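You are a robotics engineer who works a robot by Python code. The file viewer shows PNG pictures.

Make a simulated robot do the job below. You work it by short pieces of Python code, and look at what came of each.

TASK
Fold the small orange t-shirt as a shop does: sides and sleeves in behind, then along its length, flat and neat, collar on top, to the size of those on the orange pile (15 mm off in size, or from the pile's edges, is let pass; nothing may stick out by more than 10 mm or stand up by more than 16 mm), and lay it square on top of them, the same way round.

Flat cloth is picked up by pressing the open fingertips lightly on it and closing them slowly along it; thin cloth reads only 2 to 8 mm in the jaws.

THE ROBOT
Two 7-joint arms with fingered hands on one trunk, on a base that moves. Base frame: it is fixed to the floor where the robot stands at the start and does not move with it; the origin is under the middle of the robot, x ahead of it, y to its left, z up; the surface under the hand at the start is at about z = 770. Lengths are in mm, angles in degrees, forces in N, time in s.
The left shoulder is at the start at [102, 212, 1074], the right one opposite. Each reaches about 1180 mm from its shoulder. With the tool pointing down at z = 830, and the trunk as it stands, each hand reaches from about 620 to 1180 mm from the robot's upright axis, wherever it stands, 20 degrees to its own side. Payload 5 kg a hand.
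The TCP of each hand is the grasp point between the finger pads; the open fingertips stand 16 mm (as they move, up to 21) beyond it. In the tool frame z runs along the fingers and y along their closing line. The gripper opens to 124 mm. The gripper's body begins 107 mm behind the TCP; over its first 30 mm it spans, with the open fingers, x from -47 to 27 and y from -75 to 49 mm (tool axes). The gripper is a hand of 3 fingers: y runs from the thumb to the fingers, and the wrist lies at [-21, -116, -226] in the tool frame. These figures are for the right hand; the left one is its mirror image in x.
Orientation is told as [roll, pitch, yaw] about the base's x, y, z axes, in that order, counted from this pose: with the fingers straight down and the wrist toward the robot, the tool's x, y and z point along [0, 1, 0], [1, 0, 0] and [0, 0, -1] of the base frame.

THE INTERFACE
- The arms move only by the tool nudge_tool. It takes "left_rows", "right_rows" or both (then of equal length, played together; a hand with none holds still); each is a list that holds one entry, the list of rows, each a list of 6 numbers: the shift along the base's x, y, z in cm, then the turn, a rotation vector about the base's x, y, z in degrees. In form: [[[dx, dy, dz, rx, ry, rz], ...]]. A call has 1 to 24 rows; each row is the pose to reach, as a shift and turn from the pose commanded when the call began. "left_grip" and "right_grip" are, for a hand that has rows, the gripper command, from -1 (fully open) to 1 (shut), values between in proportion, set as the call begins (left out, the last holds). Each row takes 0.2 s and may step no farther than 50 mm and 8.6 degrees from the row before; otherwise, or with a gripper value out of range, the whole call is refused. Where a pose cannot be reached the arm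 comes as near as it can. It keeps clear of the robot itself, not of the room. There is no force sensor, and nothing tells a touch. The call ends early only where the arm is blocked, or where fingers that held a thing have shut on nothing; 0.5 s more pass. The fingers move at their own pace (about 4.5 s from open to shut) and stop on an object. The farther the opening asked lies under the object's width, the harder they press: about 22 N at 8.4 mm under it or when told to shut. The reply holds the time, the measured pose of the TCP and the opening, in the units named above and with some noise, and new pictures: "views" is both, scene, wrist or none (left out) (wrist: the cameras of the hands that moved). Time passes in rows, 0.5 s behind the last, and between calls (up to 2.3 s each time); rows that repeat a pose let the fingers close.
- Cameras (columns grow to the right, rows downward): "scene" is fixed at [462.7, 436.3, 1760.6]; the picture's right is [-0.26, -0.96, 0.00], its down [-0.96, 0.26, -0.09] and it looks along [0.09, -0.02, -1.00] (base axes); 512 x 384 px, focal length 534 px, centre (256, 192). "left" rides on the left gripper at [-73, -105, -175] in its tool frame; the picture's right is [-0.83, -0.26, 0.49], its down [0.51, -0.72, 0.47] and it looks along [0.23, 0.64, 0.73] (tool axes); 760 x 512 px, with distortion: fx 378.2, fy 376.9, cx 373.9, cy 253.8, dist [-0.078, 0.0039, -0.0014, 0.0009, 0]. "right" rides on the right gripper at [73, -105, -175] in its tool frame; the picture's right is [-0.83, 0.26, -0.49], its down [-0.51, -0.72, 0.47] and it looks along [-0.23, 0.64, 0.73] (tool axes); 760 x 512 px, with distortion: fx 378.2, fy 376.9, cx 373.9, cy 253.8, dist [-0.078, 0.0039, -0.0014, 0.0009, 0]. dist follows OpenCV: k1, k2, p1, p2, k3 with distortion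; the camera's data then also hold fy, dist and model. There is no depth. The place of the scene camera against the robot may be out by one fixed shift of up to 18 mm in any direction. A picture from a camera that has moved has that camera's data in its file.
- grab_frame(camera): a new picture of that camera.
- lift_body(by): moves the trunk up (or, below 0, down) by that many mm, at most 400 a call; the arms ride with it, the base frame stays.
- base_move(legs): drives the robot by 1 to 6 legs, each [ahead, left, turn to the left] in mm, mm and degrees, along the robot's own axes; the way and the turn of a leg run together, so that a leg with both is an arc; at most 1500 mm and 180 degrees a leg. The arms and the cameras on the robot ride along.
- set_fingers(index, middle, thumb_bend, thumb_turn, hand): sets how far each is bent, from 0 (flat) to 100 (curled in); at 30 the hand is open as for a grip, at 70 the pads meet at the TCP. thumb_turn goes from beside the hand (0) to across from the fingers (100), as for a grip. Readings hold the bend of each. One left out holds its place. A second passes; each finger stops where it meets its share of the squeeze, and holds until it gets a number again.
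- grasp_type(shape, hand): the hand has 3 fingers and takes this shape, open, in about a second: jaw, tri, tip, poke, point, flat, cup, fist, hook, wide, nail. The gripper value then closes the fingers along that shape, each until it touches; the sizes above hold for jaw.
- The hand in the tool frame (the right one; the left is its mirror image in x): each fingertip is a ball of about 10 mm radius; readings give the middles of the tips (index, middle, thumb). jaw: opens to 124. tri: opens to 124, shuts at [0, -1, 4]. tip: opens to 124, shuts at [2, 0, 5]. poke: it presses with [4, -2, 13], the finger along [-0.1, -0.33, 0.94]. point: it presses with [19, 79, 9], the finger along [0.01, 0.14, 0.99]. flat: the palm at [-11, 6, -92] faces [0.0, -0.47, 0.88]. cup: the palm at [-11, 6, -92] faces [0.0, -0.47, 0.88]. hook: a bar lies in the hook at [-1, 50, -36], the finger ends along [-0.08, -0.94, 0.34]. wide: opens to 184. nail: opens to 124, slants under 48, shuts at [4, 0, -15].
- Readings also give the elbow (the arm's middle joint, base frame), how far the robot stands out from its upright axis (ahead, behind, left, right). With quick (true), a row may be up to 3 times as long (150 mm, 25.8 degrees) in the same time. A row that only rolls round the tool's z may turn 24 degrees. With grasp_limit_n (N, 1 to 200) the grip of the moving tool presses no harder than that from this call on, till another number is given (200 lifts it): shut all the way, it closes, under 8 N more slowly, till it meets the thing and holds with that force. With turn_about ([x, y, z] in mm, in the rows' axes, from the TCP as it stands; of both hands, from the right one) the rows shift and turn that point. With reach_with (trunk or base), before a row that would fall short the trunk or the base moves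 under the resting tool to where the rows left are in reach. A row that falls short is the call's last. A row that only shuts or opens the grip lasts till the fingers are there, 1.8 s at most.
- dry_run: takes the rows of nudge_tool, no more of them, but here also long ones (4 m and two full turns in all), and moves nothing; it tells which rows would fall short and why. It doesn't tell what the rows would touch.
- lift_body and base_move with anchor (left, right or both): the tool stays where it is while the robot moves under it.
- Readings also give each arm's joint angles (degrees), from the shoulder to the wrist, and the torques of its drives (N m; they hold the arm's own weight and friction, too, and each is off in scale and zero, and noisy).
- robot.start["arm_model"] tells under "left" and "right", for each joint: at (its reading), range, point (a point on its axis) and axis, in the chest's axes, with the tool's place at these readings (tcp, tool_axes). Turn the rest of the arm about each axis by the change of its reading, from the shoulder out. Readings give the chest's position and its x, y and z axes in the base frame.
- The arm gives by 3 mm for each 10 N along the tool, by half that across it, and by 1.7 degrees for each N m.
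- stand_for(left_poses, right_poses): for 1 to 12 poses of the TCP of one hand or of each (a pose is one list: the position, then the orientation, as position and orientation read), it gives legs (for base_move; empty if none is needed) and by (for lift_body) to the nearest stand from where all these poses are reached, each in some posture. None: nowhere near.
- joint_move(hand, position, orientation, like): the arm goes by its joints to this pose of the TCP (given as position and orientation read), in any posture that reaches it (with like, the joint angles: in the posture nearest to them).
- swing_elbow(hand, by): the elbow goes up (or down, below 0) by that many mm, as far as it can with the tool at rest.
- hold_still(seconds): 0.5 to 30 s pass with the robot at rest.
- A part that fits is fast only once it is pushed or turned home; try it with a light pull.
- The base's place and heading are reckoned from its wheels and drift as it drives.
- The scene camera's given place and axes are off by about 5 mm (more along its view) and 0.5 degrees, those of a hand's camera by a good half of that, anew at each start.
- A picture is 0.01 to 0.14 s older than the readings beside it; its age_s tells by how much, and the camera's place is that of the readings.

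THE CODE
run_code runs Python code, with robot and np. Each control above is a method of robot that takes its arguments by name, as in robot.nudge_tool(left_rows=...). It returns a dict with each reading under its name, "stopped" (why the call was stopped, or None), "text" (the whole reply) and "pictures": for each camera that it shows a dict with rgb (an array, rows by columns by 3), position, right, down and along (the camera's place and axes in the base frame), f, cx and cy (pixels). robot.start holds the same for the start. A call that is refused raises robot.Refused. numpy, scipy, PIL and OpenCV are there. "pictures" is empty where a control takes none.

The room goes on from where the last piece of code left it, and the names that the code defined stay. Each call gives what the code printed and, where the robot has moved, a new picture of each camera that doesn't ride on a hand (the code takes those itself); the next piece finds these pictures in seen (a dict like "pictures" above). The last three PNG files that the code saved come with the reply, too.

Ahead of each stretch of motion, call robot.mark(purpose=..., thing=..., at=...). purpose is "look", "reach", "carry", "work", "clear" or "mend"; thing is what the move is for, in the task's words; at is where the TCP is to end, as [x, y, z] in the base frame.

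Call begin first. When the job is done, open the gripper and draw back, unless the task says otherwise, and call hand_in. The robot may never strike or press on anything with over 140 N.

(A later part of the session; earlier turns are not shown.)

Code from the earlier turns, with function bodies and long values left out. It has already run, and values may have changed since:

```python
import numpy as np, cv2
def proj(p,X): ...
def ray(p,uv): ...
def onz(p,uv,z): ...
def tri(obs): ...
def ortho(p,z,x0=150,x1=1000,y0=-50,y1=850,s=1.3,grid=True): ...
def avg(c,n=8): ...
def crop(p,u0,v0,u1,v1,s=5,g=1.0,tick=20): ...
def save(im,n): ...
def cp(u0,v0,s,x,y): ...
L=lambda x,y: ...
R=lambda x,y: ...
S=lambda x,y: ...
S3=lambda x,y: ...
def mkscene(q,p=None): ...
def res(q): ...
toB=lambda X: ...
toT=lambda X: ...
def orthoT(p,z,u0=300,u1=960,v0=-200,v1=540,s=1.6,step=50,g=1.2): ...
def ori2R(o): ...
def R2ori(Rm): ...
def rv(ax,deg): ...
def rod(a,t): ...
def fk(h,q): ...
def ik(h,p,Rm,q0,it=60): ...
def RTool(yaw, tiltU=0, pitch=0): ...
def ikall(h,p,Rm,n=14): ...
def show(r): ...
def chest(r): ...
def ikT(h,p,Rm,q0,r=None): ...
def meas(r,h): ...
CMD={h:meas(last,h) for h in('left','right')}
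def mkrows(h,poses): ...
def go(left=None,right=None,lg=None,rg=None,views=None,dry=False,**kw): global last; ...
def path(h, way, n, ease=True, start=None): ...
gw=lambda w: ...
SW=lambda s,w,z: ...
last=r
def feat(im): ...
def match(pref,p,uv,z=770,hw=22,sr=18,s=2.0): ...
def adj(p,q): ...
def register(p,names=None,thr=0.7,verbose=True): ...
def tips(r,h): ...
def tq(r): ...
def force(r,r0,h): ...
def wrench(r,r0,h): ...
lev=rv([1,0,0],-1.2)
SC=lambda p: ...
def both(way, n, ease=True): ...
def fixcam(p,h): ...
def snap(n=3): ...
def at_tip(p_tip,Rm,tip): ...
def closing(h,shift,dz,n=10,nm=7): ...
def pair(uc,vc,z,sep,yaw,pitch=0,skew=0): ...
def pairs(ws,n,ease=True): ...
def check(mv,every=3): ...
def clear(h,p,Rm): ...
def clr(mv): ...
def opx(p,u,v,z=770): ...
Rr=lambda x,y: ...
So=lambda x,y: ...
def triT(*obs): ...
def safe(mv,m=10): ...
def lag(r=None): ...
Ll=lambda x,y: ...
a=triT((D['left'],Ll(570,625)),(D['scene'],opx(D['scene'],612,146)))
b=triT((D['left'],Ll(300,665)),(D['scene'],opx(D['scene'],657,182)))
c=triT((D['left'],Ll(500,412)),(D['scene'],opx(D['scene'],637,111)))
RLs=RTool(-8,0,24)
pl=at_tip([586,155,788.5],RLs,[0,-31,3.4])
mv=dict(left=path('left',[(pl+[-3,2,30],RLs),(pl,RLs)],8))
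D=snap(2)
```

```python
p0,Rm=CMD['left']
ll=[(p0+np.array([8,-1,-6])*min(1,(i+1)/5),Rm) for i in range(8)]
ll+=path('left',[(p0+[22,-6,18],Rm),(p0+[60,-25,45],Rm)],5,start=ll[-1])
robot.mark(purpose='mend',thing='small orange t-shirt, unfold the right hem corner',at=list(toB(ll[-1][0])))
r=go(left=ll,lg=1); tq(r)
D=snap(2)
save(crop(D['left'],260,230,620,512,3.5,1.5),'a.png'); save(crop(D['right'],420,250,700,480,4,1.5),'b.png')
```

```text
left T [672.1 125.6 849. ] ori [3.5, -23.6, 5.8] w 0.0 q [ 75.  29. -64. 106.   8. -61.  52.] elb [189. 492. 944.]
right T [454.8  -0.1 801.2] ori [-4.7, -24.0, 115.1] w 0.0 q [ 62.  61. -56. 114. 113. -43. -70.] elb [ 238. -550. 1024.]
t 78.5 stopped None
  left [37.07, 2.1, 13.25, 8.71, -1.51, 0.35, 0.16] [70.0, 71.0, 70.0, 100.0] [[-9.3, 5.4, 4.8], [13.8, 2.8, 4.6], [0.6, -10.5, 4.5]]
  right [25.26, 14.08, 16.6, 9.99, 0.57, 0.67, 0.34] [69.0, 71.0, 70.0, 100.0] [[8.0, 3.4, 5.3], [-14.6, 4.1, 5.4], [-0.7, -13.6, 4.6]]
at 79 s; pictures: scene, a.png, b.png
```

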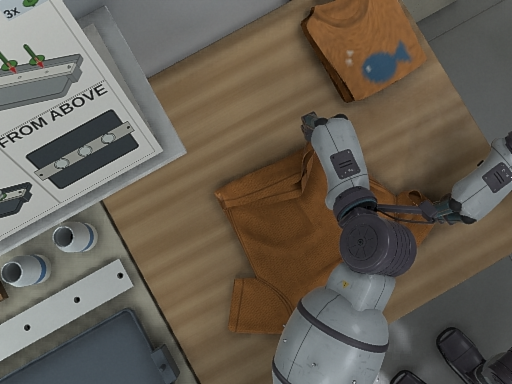

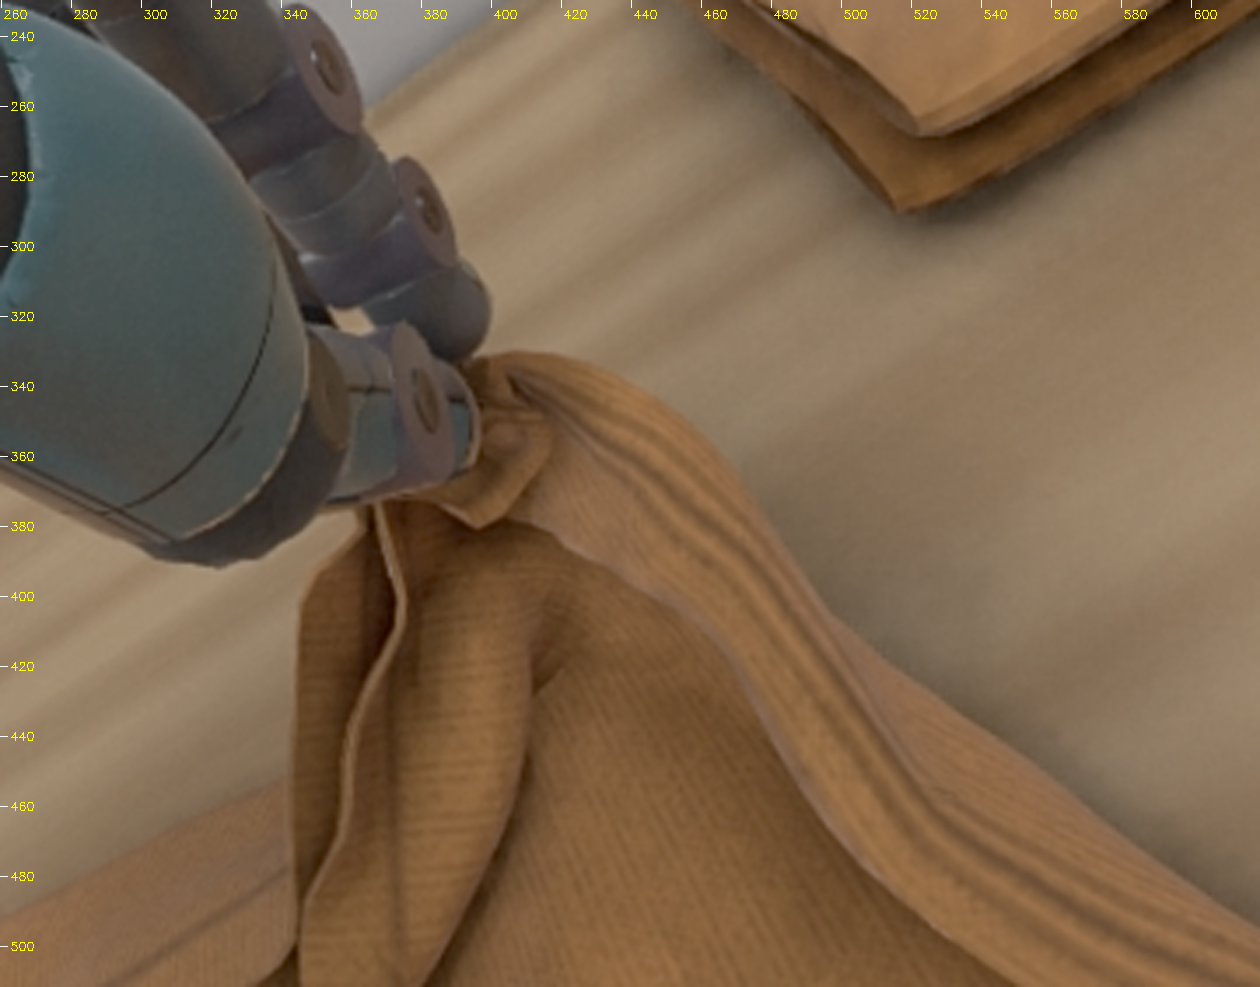

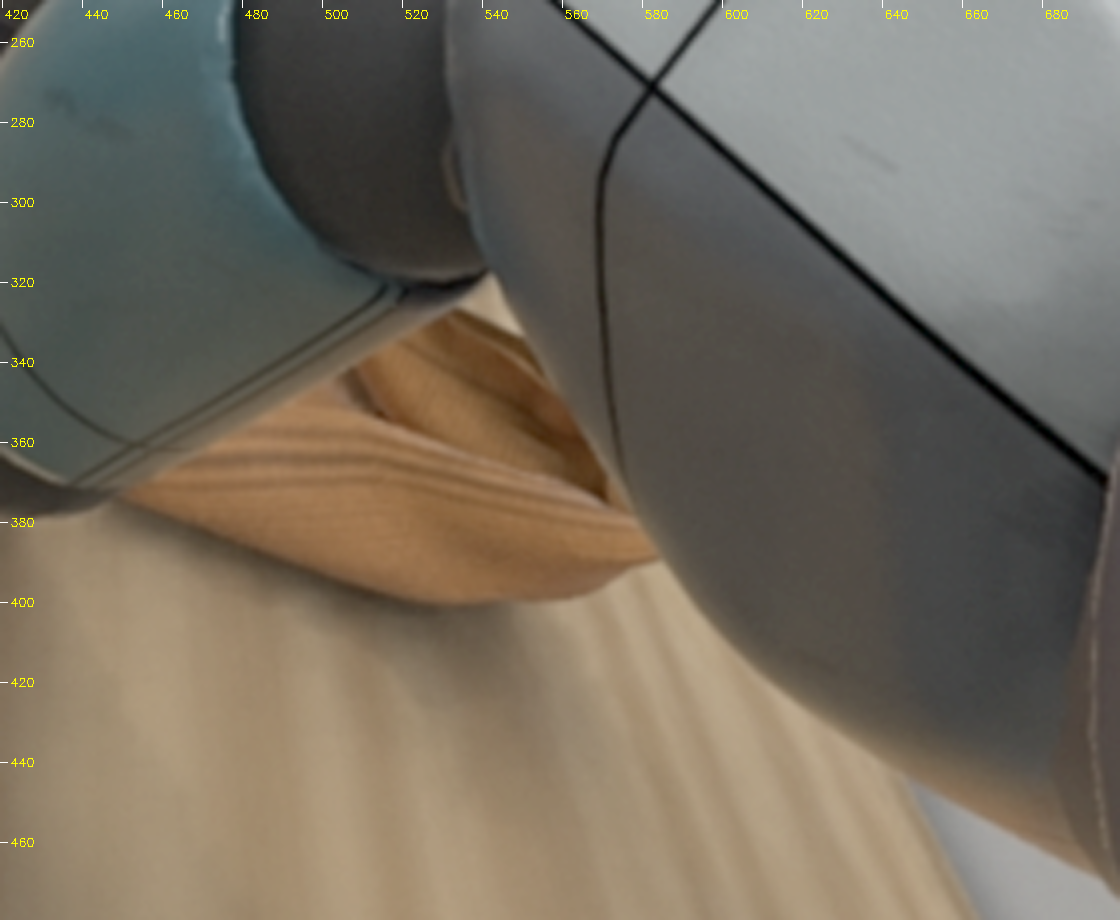

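```python
mv=dict(left=path('left',[(np.array([715,85,845.]),RTool(-8,0,12)),(np.array([738,48,820.]),RTool(-8,0,0))],9)); safe(mv)
robot.mark(purpose='mend',thing='small orange t-shirt, pull the hem open',at=list(toB(mv['left'][-1][0])))
r=go(**mv); tq(r)
D=snap(2)
save(orthoT(D['scene'],770,310,820,-80,480,s=2.0),'a.png')
save(np.hstack([D[c]['rgb'] for c in('left','right')]),'b.png')
```

```text
left {'shelf': 185, 'wall': 130, 'table': 90}
left 0/40 0/43 0/37 [ 92.  14. -74.  80.  38. -66.  46.] [ 312.  397. 1033.]
left T [737.5  48.1 820.7] ori [0.1, 0.0, 6.7] w 0.0 q [ 87.  12. -65.  80.  33. -70.  40.] elb [299. 379. 994.]
right T [454.9   0.  801.2] ori [-4.7, -24.0, 115.1] w 0.0 q [ 62.  61. -56. 114. 113. -43. -70.] elb [ 238. -550. 1024.]
t 81.2 stopped None
  left [44.8, -3.38, 12.62, 8.71, -1.0, 0.38, 0.1] [70.0, 71.0, 70.0, 100.0] [[-8.8, 5.3, 5.7], [14.4, 1.9, 5.5], [0.6, -10.5, 4.5]]
  right [25.71, 14.27, 16.23, 9.75, 0.76, 0.56, 0.2] [69.0, 71.0, 70.0, 100.0] [[8.0, 3.4, 5.3], [-14.6, 4.1, 5.4], [-0.7, -13.6, 4.6]]
at 82 s; pictures: scene, a.png, b.png
```

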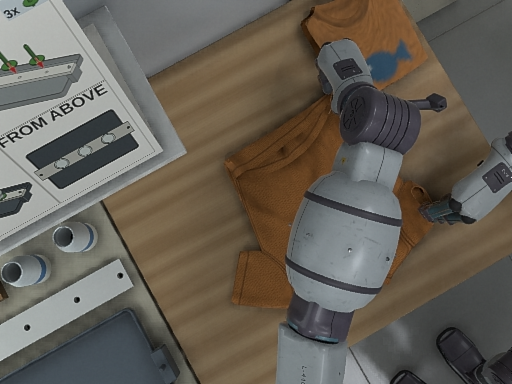

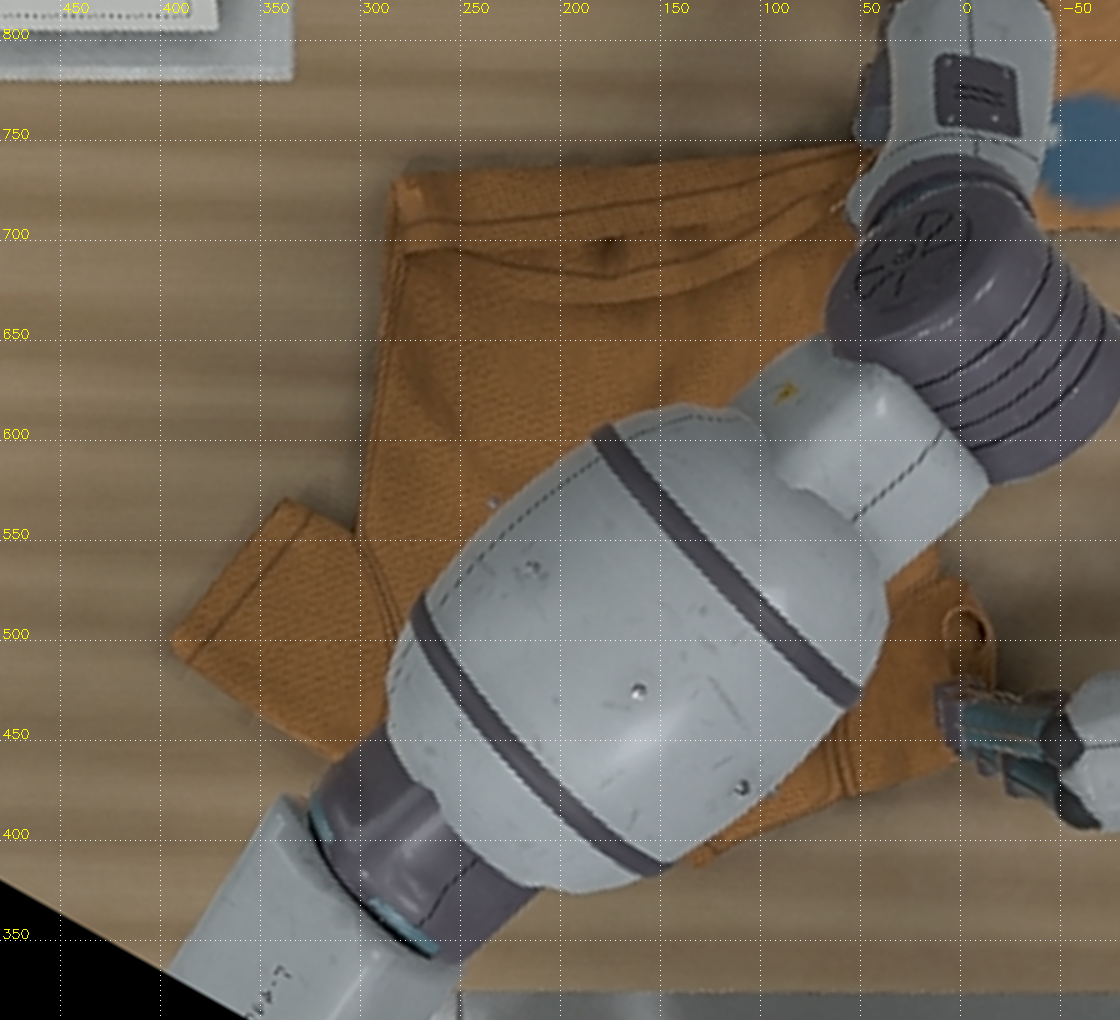

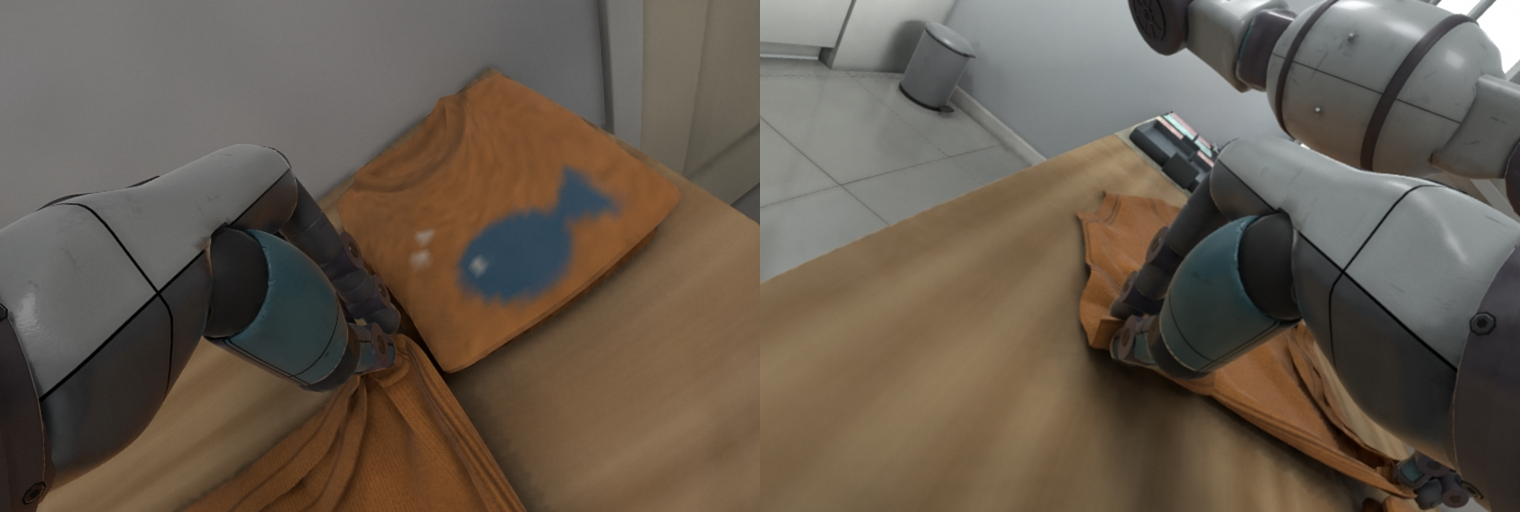

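```python
pL0,RL0=CMD['left']; pR0,RR0=CMD['right']
mv=dict(left=path('left',[(np.array([735,68,800.]),RL0)],4),right=path('right',[(pR0+[3,2,-10],RR0)],4)); safe(mv)
robot.mark(purpose='mend',thing='small orange t-shirt, set the corner and cuff down',at=list(toB(mv['left'][-1][0])))
r=go(**mv)
pL0,RL0=CMD['left']; pR0,RR0=CMD['right']
ll=[(pL0,RL0)]*2+path('left',[(pL0+[12,6,40],RTool(-10)),(np.array([660,150,880.]),RTool(-50)),(np.array([570,200,860.]),RTool(-90)@lev)],15)
rr=[(pR0,RR0)]*2+path('right',[(pR0+[0,-25,25],RR0),(np.array([520,-60,880.]),RTool(95,10)),(np.array([620,-50,890.]),RTool(90))],15)
mv=dict(left=ll,right=rr); safe(mv)
robot.mark(purpose='mend',thing='small orange t-shirt, go to pin the back and open the hem',at=list(toB(ll[-1][0])))
r=go(**mv,lg=-1,rg=-1)
D=snap(2)
save(orthoT(D['scene'],770,310,820,-80,480,s=2.0),'a.png')
save(np.hstack([D[c]['rgb'] for c in('left','right')]),'b.png')
```

```text
left {'shelf': 171, 'wall': 131, 'table': 70}
right {'shelf': 415, 'wall': 374, 'table': 38}
left 0/37 0/39 [ 90.  16. -73.  80.  37. -65.  44.] [ 300.  408. 1018.]
right 0/31 0/32 [ 41.  46. -26. 112.  97. -63. -64.] [ 176. -489.  899.]
left T [734.6  67.5 800.8] ori [0.1, -0.1, 6.7] w 0.0 q [ 85.  14. -65.  80.  33. -68.  39.] elb [287. 392. 984.]
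right T [458.    2.1 791.5] ori [-4.7, -24.0, 115.1] w 0.0 q [ 61.  60. -56. 112. 113. -43. -70.] elb [ 239. -545. 1018.]
t 83.1 stopped None
left {'shelf': 54, 'wall': 122, 'table': 70}
right {'shelf': 326, 'wall': 232, 'table': 38}
left 0/38 0/40 0/50 0/48 0/41 [ 90.  36. -66.  90.  99. -74. -57.] [ 214.  550. 1049.]
right 0/32 0/30 0/30 0/37 0/45 [ 84.  53. -57.  99.  95. -69. -42.] [ 339. -486. 1071.]
left T [569.8 199.9 860.1] ori [-0.1, -1.1, -75.7] w 119.1 q [ 85.  34. -59.  90.  95. -79. -57.] elb [ 210.  537. 1021.]
right T [619.  -49.7 890.5] ori [-0.1, 0.1, 104.2] w 117.0 q [ 86.  54. -60.  99.  96. -67. -42.] elb [ 340. -491. 1082.]
t 88.8 stopped None
at 89 s; pictures: scene, a.png, b.png
```

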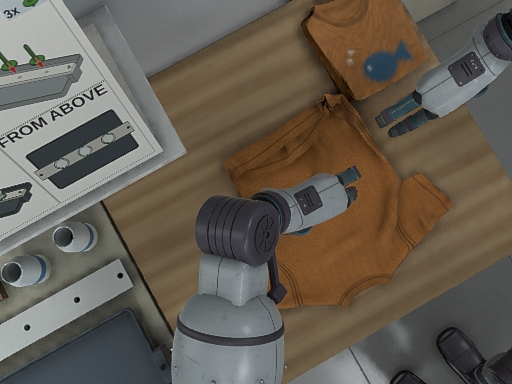

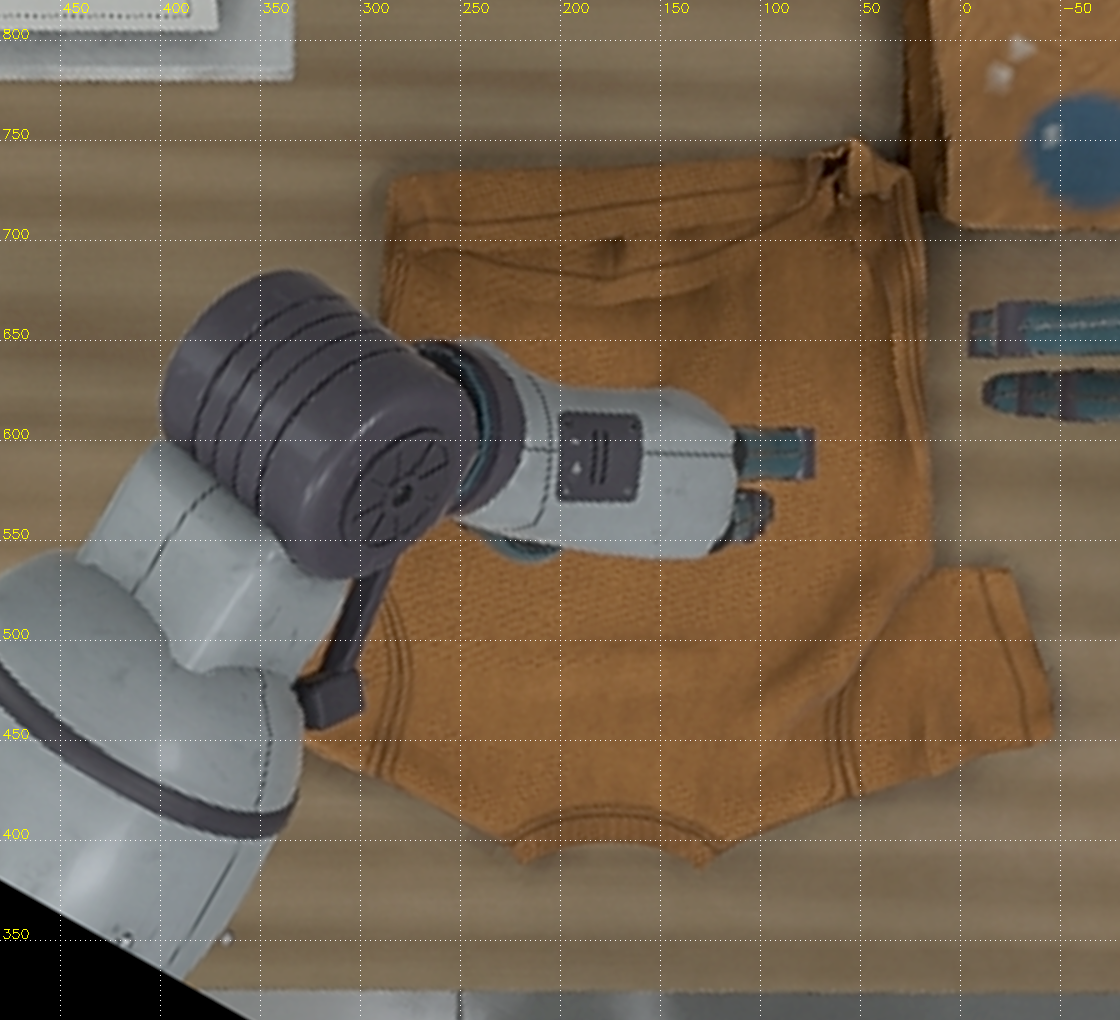

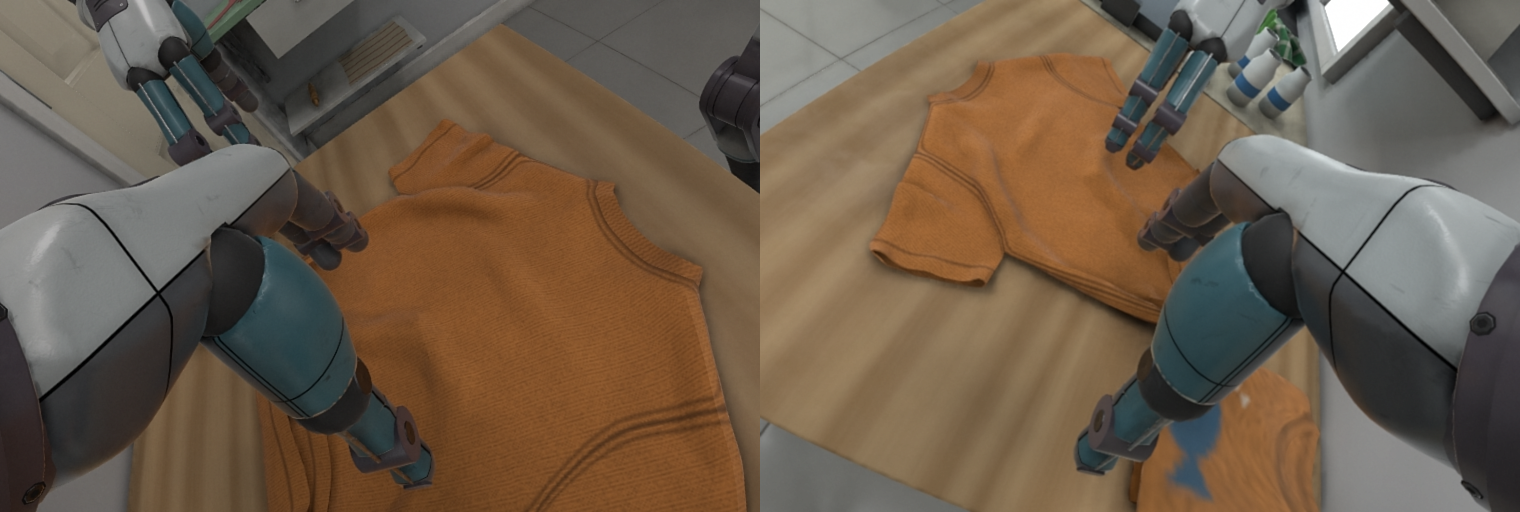

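```python
lev2=rv([1,0,0],-0.8)
a=(np.array([545,205,780.5]),RTool(-90)@lev2); b=(np.array([505,256,780.5]),RTool(-87.5)@lev2)
ll=path('left',[(a[0]+[0,0,25],a[1]),a],6); ll+=path('left',[b],7,start=a)
rr=path('right',[(np.array([680,20,880.]),RTool(92)),(np.array([680,205,835.]),RTool(96)@lev2)],13)
mv=dict(left=ll,right=rr); safe(mv)
robot.mark(purpose='mend',thing='small orange t-shirt, slide it clear of the pile and pin it',at=list(toB(b[0])))
r=go(**mv); lag()
D=snap(2)
save(orthoT(D['scene'],770,310,820,-80,480,s=2.0),'a.png')
save(np.hstack([orthoT(D[c],775,520,800,30,400,s=2.2) for c in('left','right')]),'b.png')
save(np.hstack([D[c]['rgb'] for c in('left','right')]),'c.png')
```

```text
left {'shelf': 63, 'wall': 289, 'table': 50}
right {'shelf': 107, 'wall': 160, 'table': 104}
left 0/41 0/44 0/44 0/45 [ 79.  44. -63.  96.  95. -70. -60.] [ 134.  590. 1013.]
right 0/46 0/45 0/46 0/45 [ 90.  22. -63.  72.  87. -68. -46.] [ 431. -251. 1032.]
left T [505.5 255.2 783.9] ori [0.4, -0.8, -73.3] w 117.0 q [ 77.  43. -59.  96.  94. -72. -60.] elb [131. 585. 999.]
right T [678.6 204.9 836. ] ori [-0.1, -1.0, 110.1] w 117.0 q [ 92.  23. -66.  73.  89. -66. -45.] elb [ 434. -257. 1041.]
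t 94.3 stopped None
 lag left [ 0.5 -0.8  3.4]
 lag right [-1.4 -0.1  1. ]
at 95 s; pictures: scene, a.png, b.png, c.png
```

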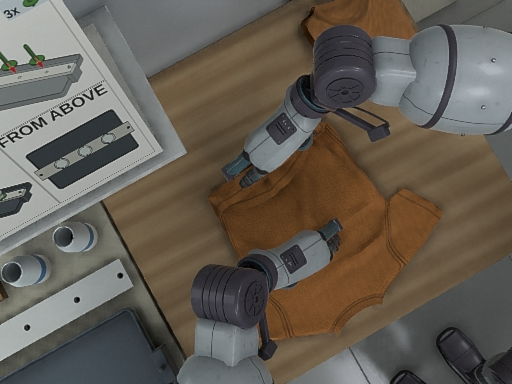

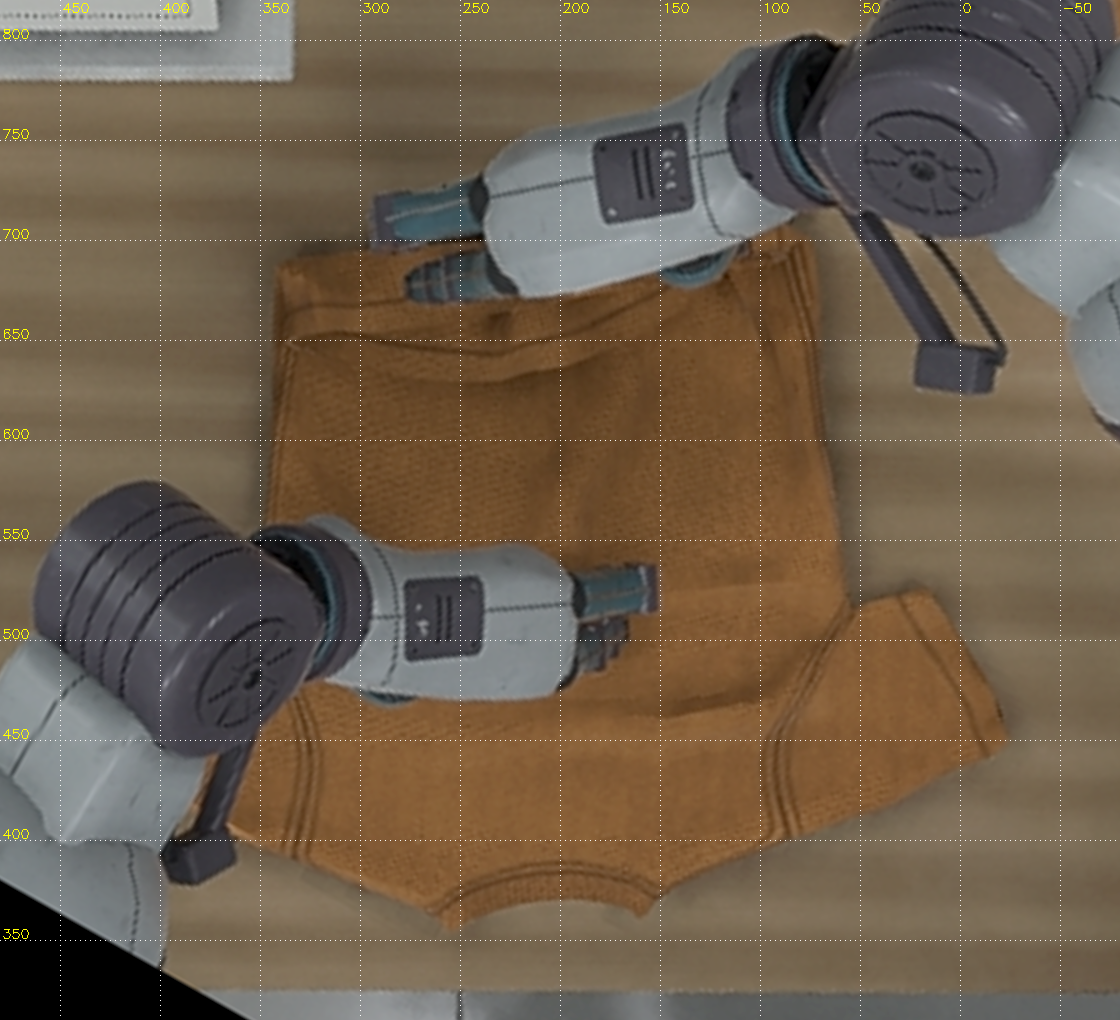

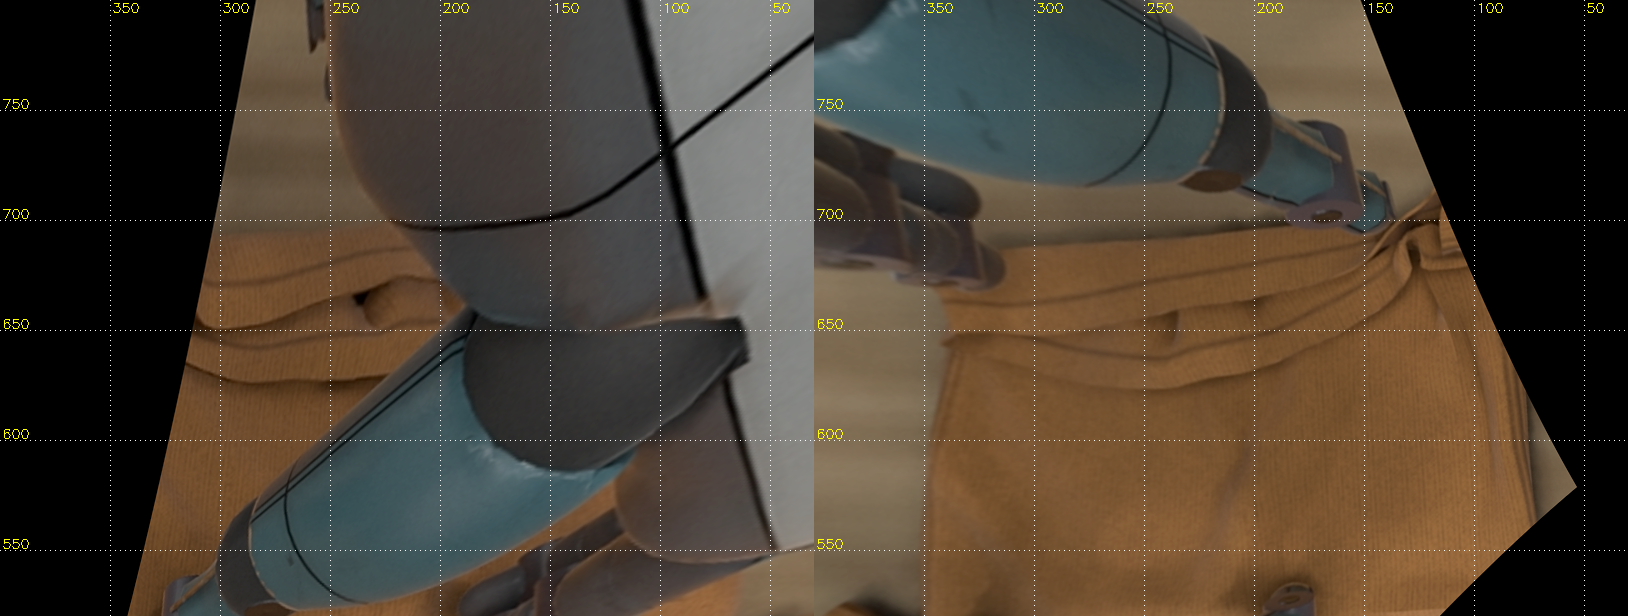

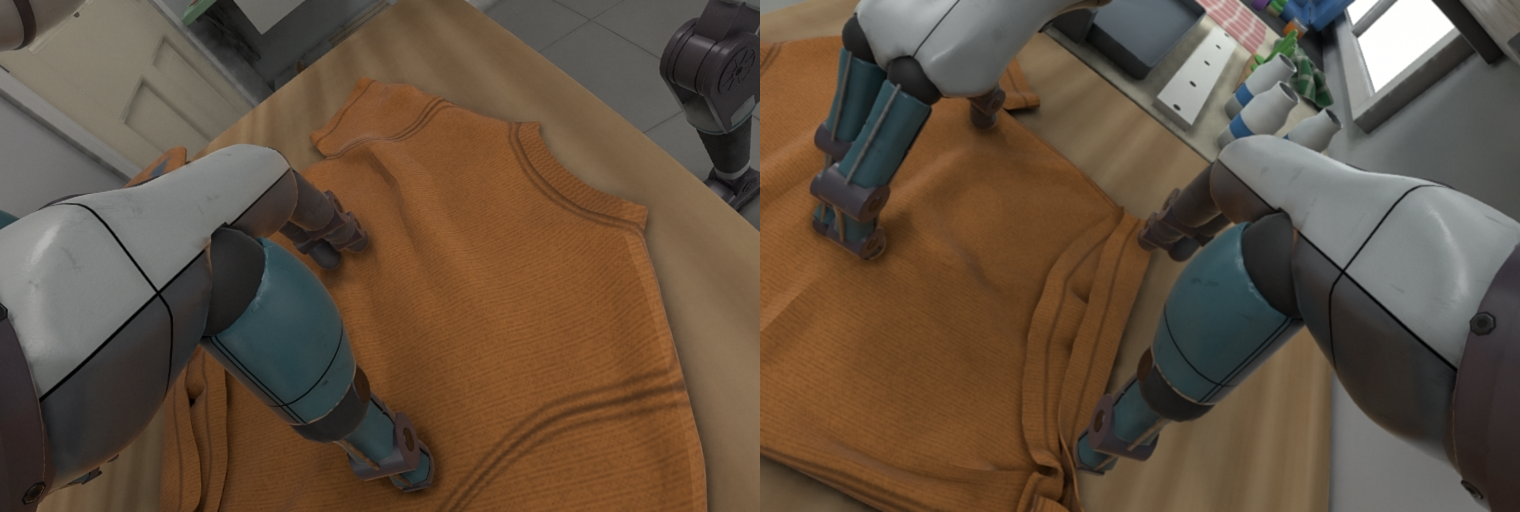

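```python
Rm=RTool(96)@lev2
a=(np.array([657,220,781.5]),Rm); b=(np.array([785,220,780.]),Rm)
rr=path('right',[(a[0]+[0,0,20],Rm),a],5); rr+=path('right',[b],11,start=a)
mv=dict(right=rr,left=[(CMD['left'][0]+[0,0,-1.5],CMD['left'][1])]*len(rr)); safe(mv)
robot.mark(purpose='mend',thing='small orange t-shirt, stroke the hem open',at=list(toB(b[0])))
r=go(**mv); lag()
D=snap(2)
save(orthoT(D['scene'],770,310,860,-80,480,s=2.0),'a.png')
save(np.hstack([D[c]['rgb'] for c in('left','right')]),'c.png')
```

```text
right {'shelf': 109, 'wall': 55, 'table': 49}
left {'shelf': 131, 'wall': 352, 'table': 48}
right 0/45 0/44 0/40 0/34 0/29 [ 94.   6. -55.  34.  86. -71. -69.] [ 439. -118. 1053.]
left 0/45 0/45 0/45 0/45 0/45 [ 79.  44. -63.  96.  95. -70. -60.] [ 133.  590. 1012.]
left T [505.1 255.8 784. ] ori [0.3, -0.8, -73.3] w 114.1 q [ 77.  43. -59.  96.  94. -72. -60.] elb [ 130.  584. 1000.]
right T [784.6 220.  781. ] ori [-0.3, -1.0, 110.1] w 116.5 q [ 96.   8. -63.  35.  93. -68. -69.] elb [ 444. -127. 1062.]
t 101.0 stopped None
 lag left [ 0.1 -0.2  5. ]
 lag right [-0.4 -0.   1. ]
at 101 s; pictures: scene, a.png, c.png
```

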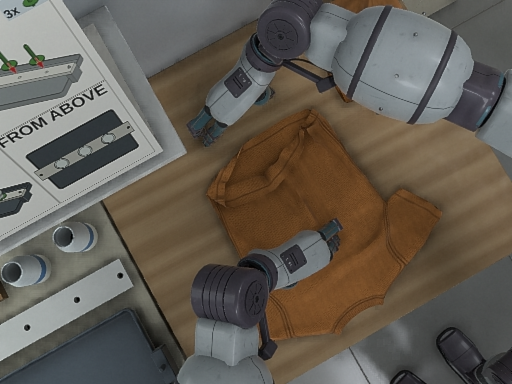

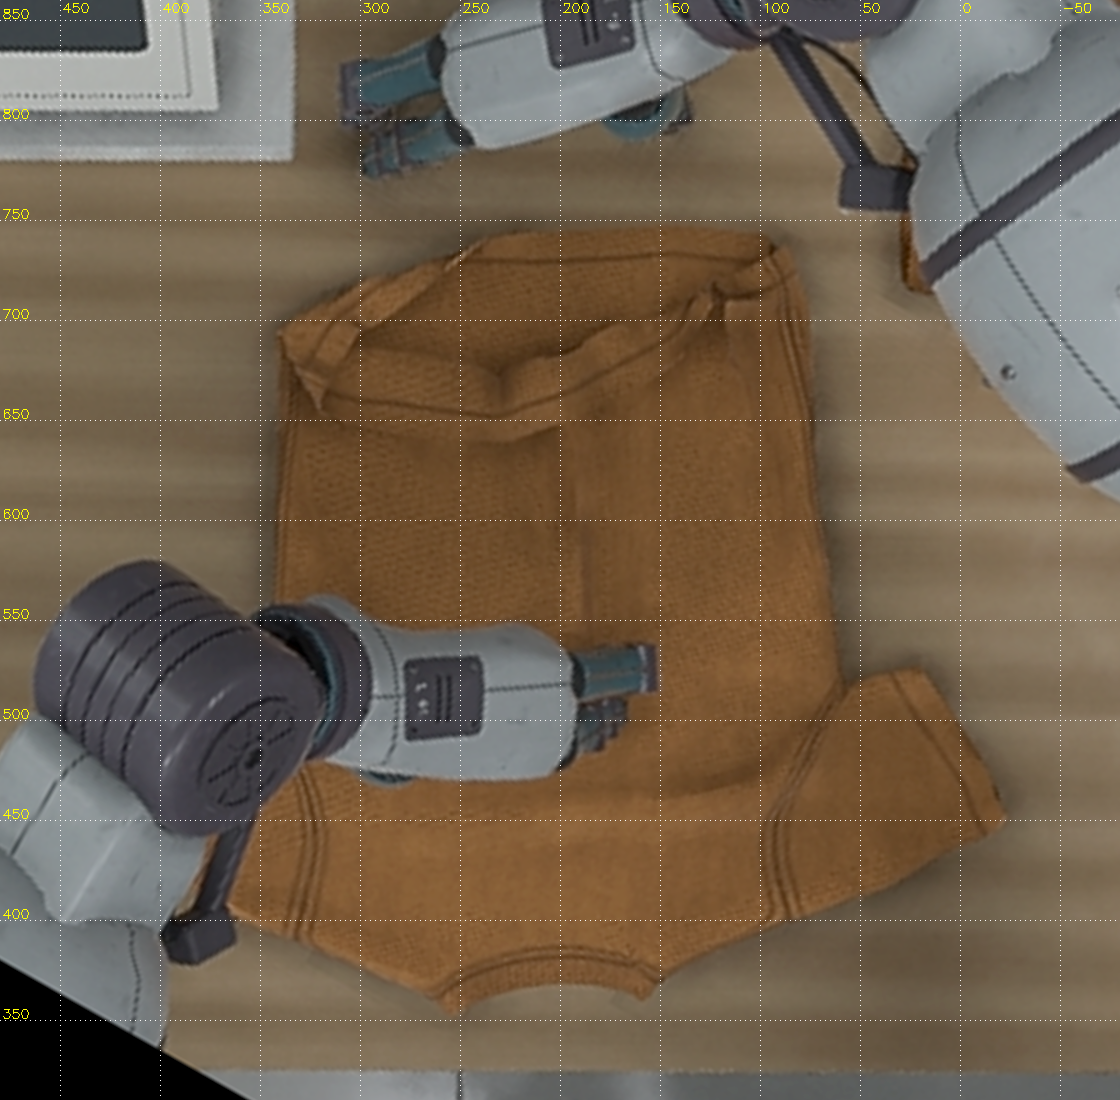

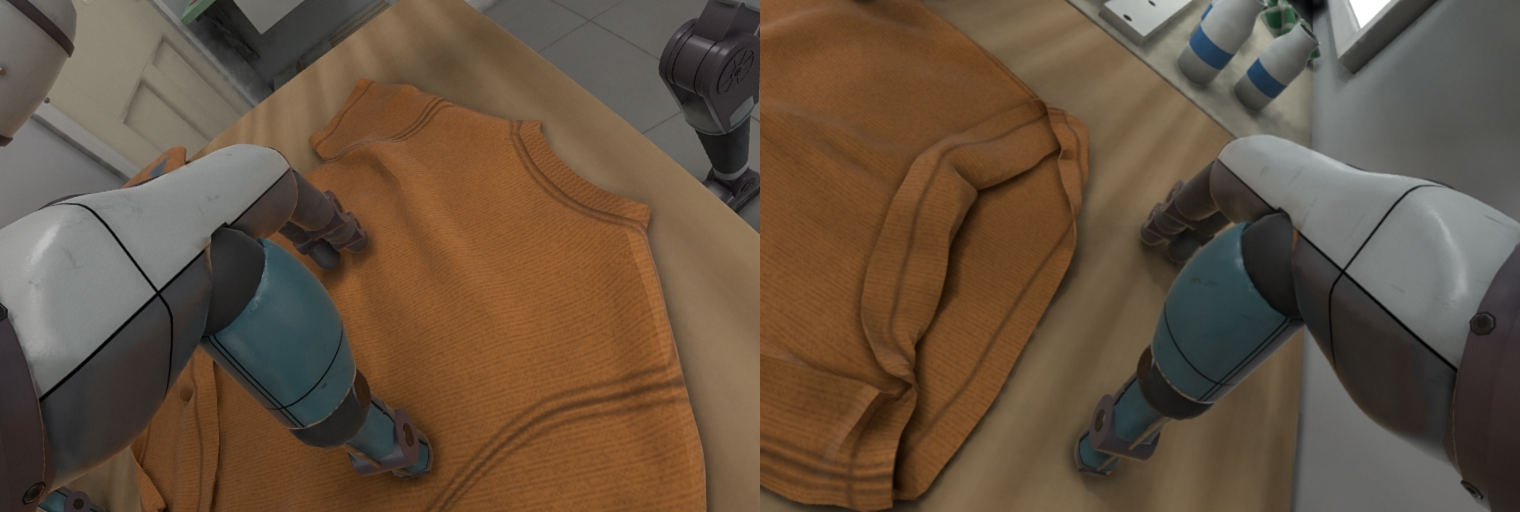

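```python
Rm=RTool(90)@lev2
a=(np.array([657,250,779.]),Rm)
rr=path('right',[(np.array([760,226,822.]),RTool(94)),(np.array([680,246,825.]),Rm),(a[0]+[0,0,18],Rm),a],12)
mv=dict(right=rr); safe(mv)
robot.mark(purpose='mend',thing='small orange t-shirt, stroke the back hem open',at=list(toB(a[0])))
r=go(**mv,rg=gw(95)); lag(); tq(r)
D=snap(1)
save(np.hstack([D[c]['rgb'] for c in('left','right')]),'c.png')
```

```text
right {'shelf': 87, 'wall': 59, 'table': 48}
right 0/31 0/37 0/42 0/42 [ 86.  19. -64.  72.  79. -62. -37.] [ 416. -226.  998.]
left T [505.1 255.7 783.8] ori [0.4, -1.0, -73.2] w 111.8 q [ 77.  43. -59.  96.  94. -72. -60.] elb [ 130.  584. 1000.]
right T [655.9 250.5 784.1] ori [-0.5, -0.8, 104.1] w 95.7 q [ 89.  20. -70.  73.  82. -58. -36.] elb [ 427. -234. 1019.]
t 106.3 stopped None
 lag left [ 0.1 -0.3  4.8]
 lag right [-1.1  0.5  5.1]
  left [29.8, 10.49, 9.04, 5.07, 0.05, -0.77, 0.05] [30.0, 30.0, 38.0, 97.0] [[-8.8, 71.0, 3.9], [15.6, 71.4, 5.3], [-1.0, -68.6, 1.5]]
  right [40.35, 1.64, 11.27, 8.03, -0.08, 0.14, 0.02] [40.0, 39.0, 38.0, 99.0] [[7.2, 57.7, 5.3], [-14.7, 56.6, 4.1], [0.4, -59.2, 3.5]]
at 107 s; pictures: scene, c.png
```

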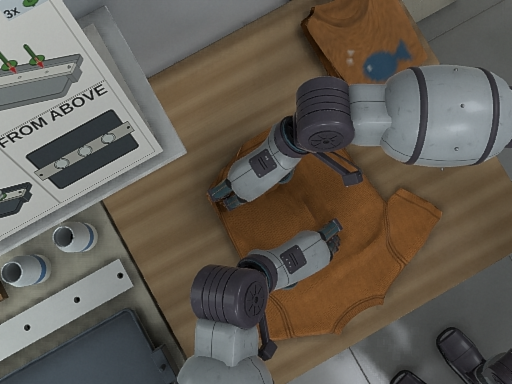

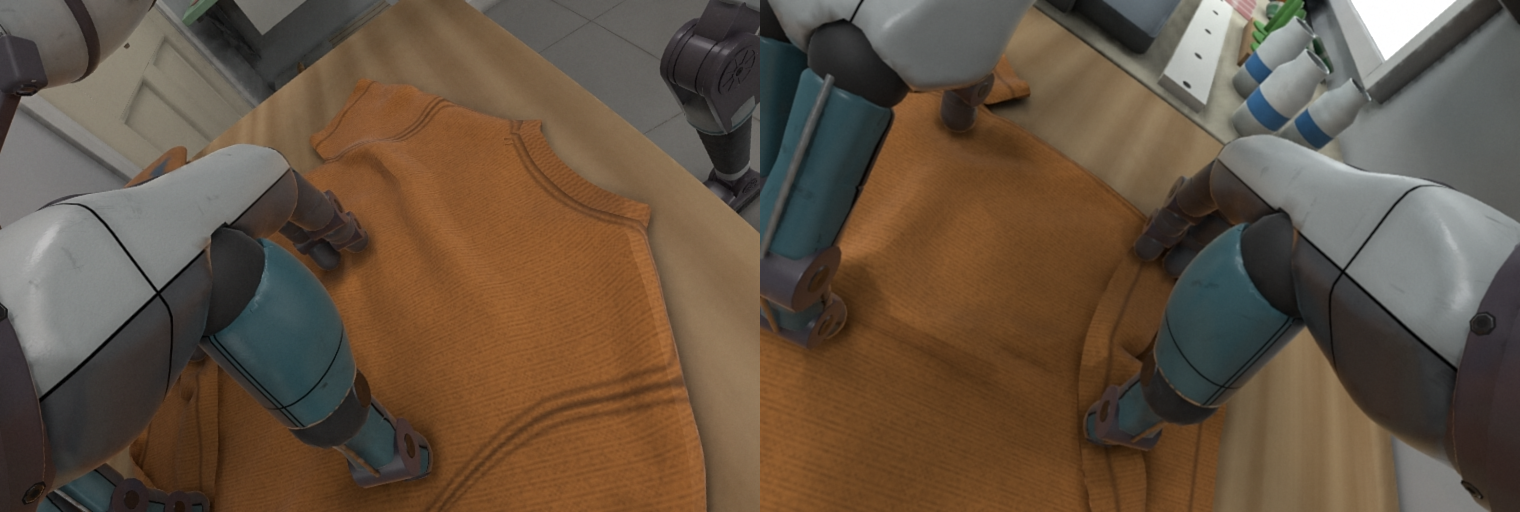

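```python
b=(np.array([762,258,777.]),Rm)
rr=path('right',[b],10); rr+=path('right',[(b[0]+[4,-2,25],Rm),(np.array([755,200,850.]),Rm)],5,start=b)
mv=dict(right=rr); safe(mv)
robot.mark(purpose='mend',thing='small orange t-shirt, stroke the back hem open',at=list(toB(b[0])))
r=go(**mv); lag()
D=snap(2)
save(orthoT(D['scene'],770,310,860,-80,480,s=2.0),'a.png')
save(D['right']['rgb'],'c.png'); save(orthoT(D['right'],772,520,820,30,420,s=2.6),'b.png')
```

```text
right {'shelf': 85, 'wall': 86, 'table': 46}
right 0/41 0/37 0/31 0/34 0/40 [ 94.  17. -60.  58.  86. -69. -49.] [ 442. -209. 1053.]
left T [505.1 256.  784. ] ori [0.3, -1.0, -73.3] w 111.8 q [ 77.  43. -59.  96.  94. -72. -60.] elb [131. 585. 999.]
right T [754.4 200.4 851. ] ori [-0.4, -1.0, 104.4] w 95.4 q [ 96.  19. -66.  59.  91. -66. -48.] elb [ 449. -220. 1067.]
t 112.1 stopped None
 lag left [ 0.1 -0.   5. ]
 lag right [-0.6  0.4  1. ]
at 112 s; pictures: scene, a.png, c.png, b.png
```

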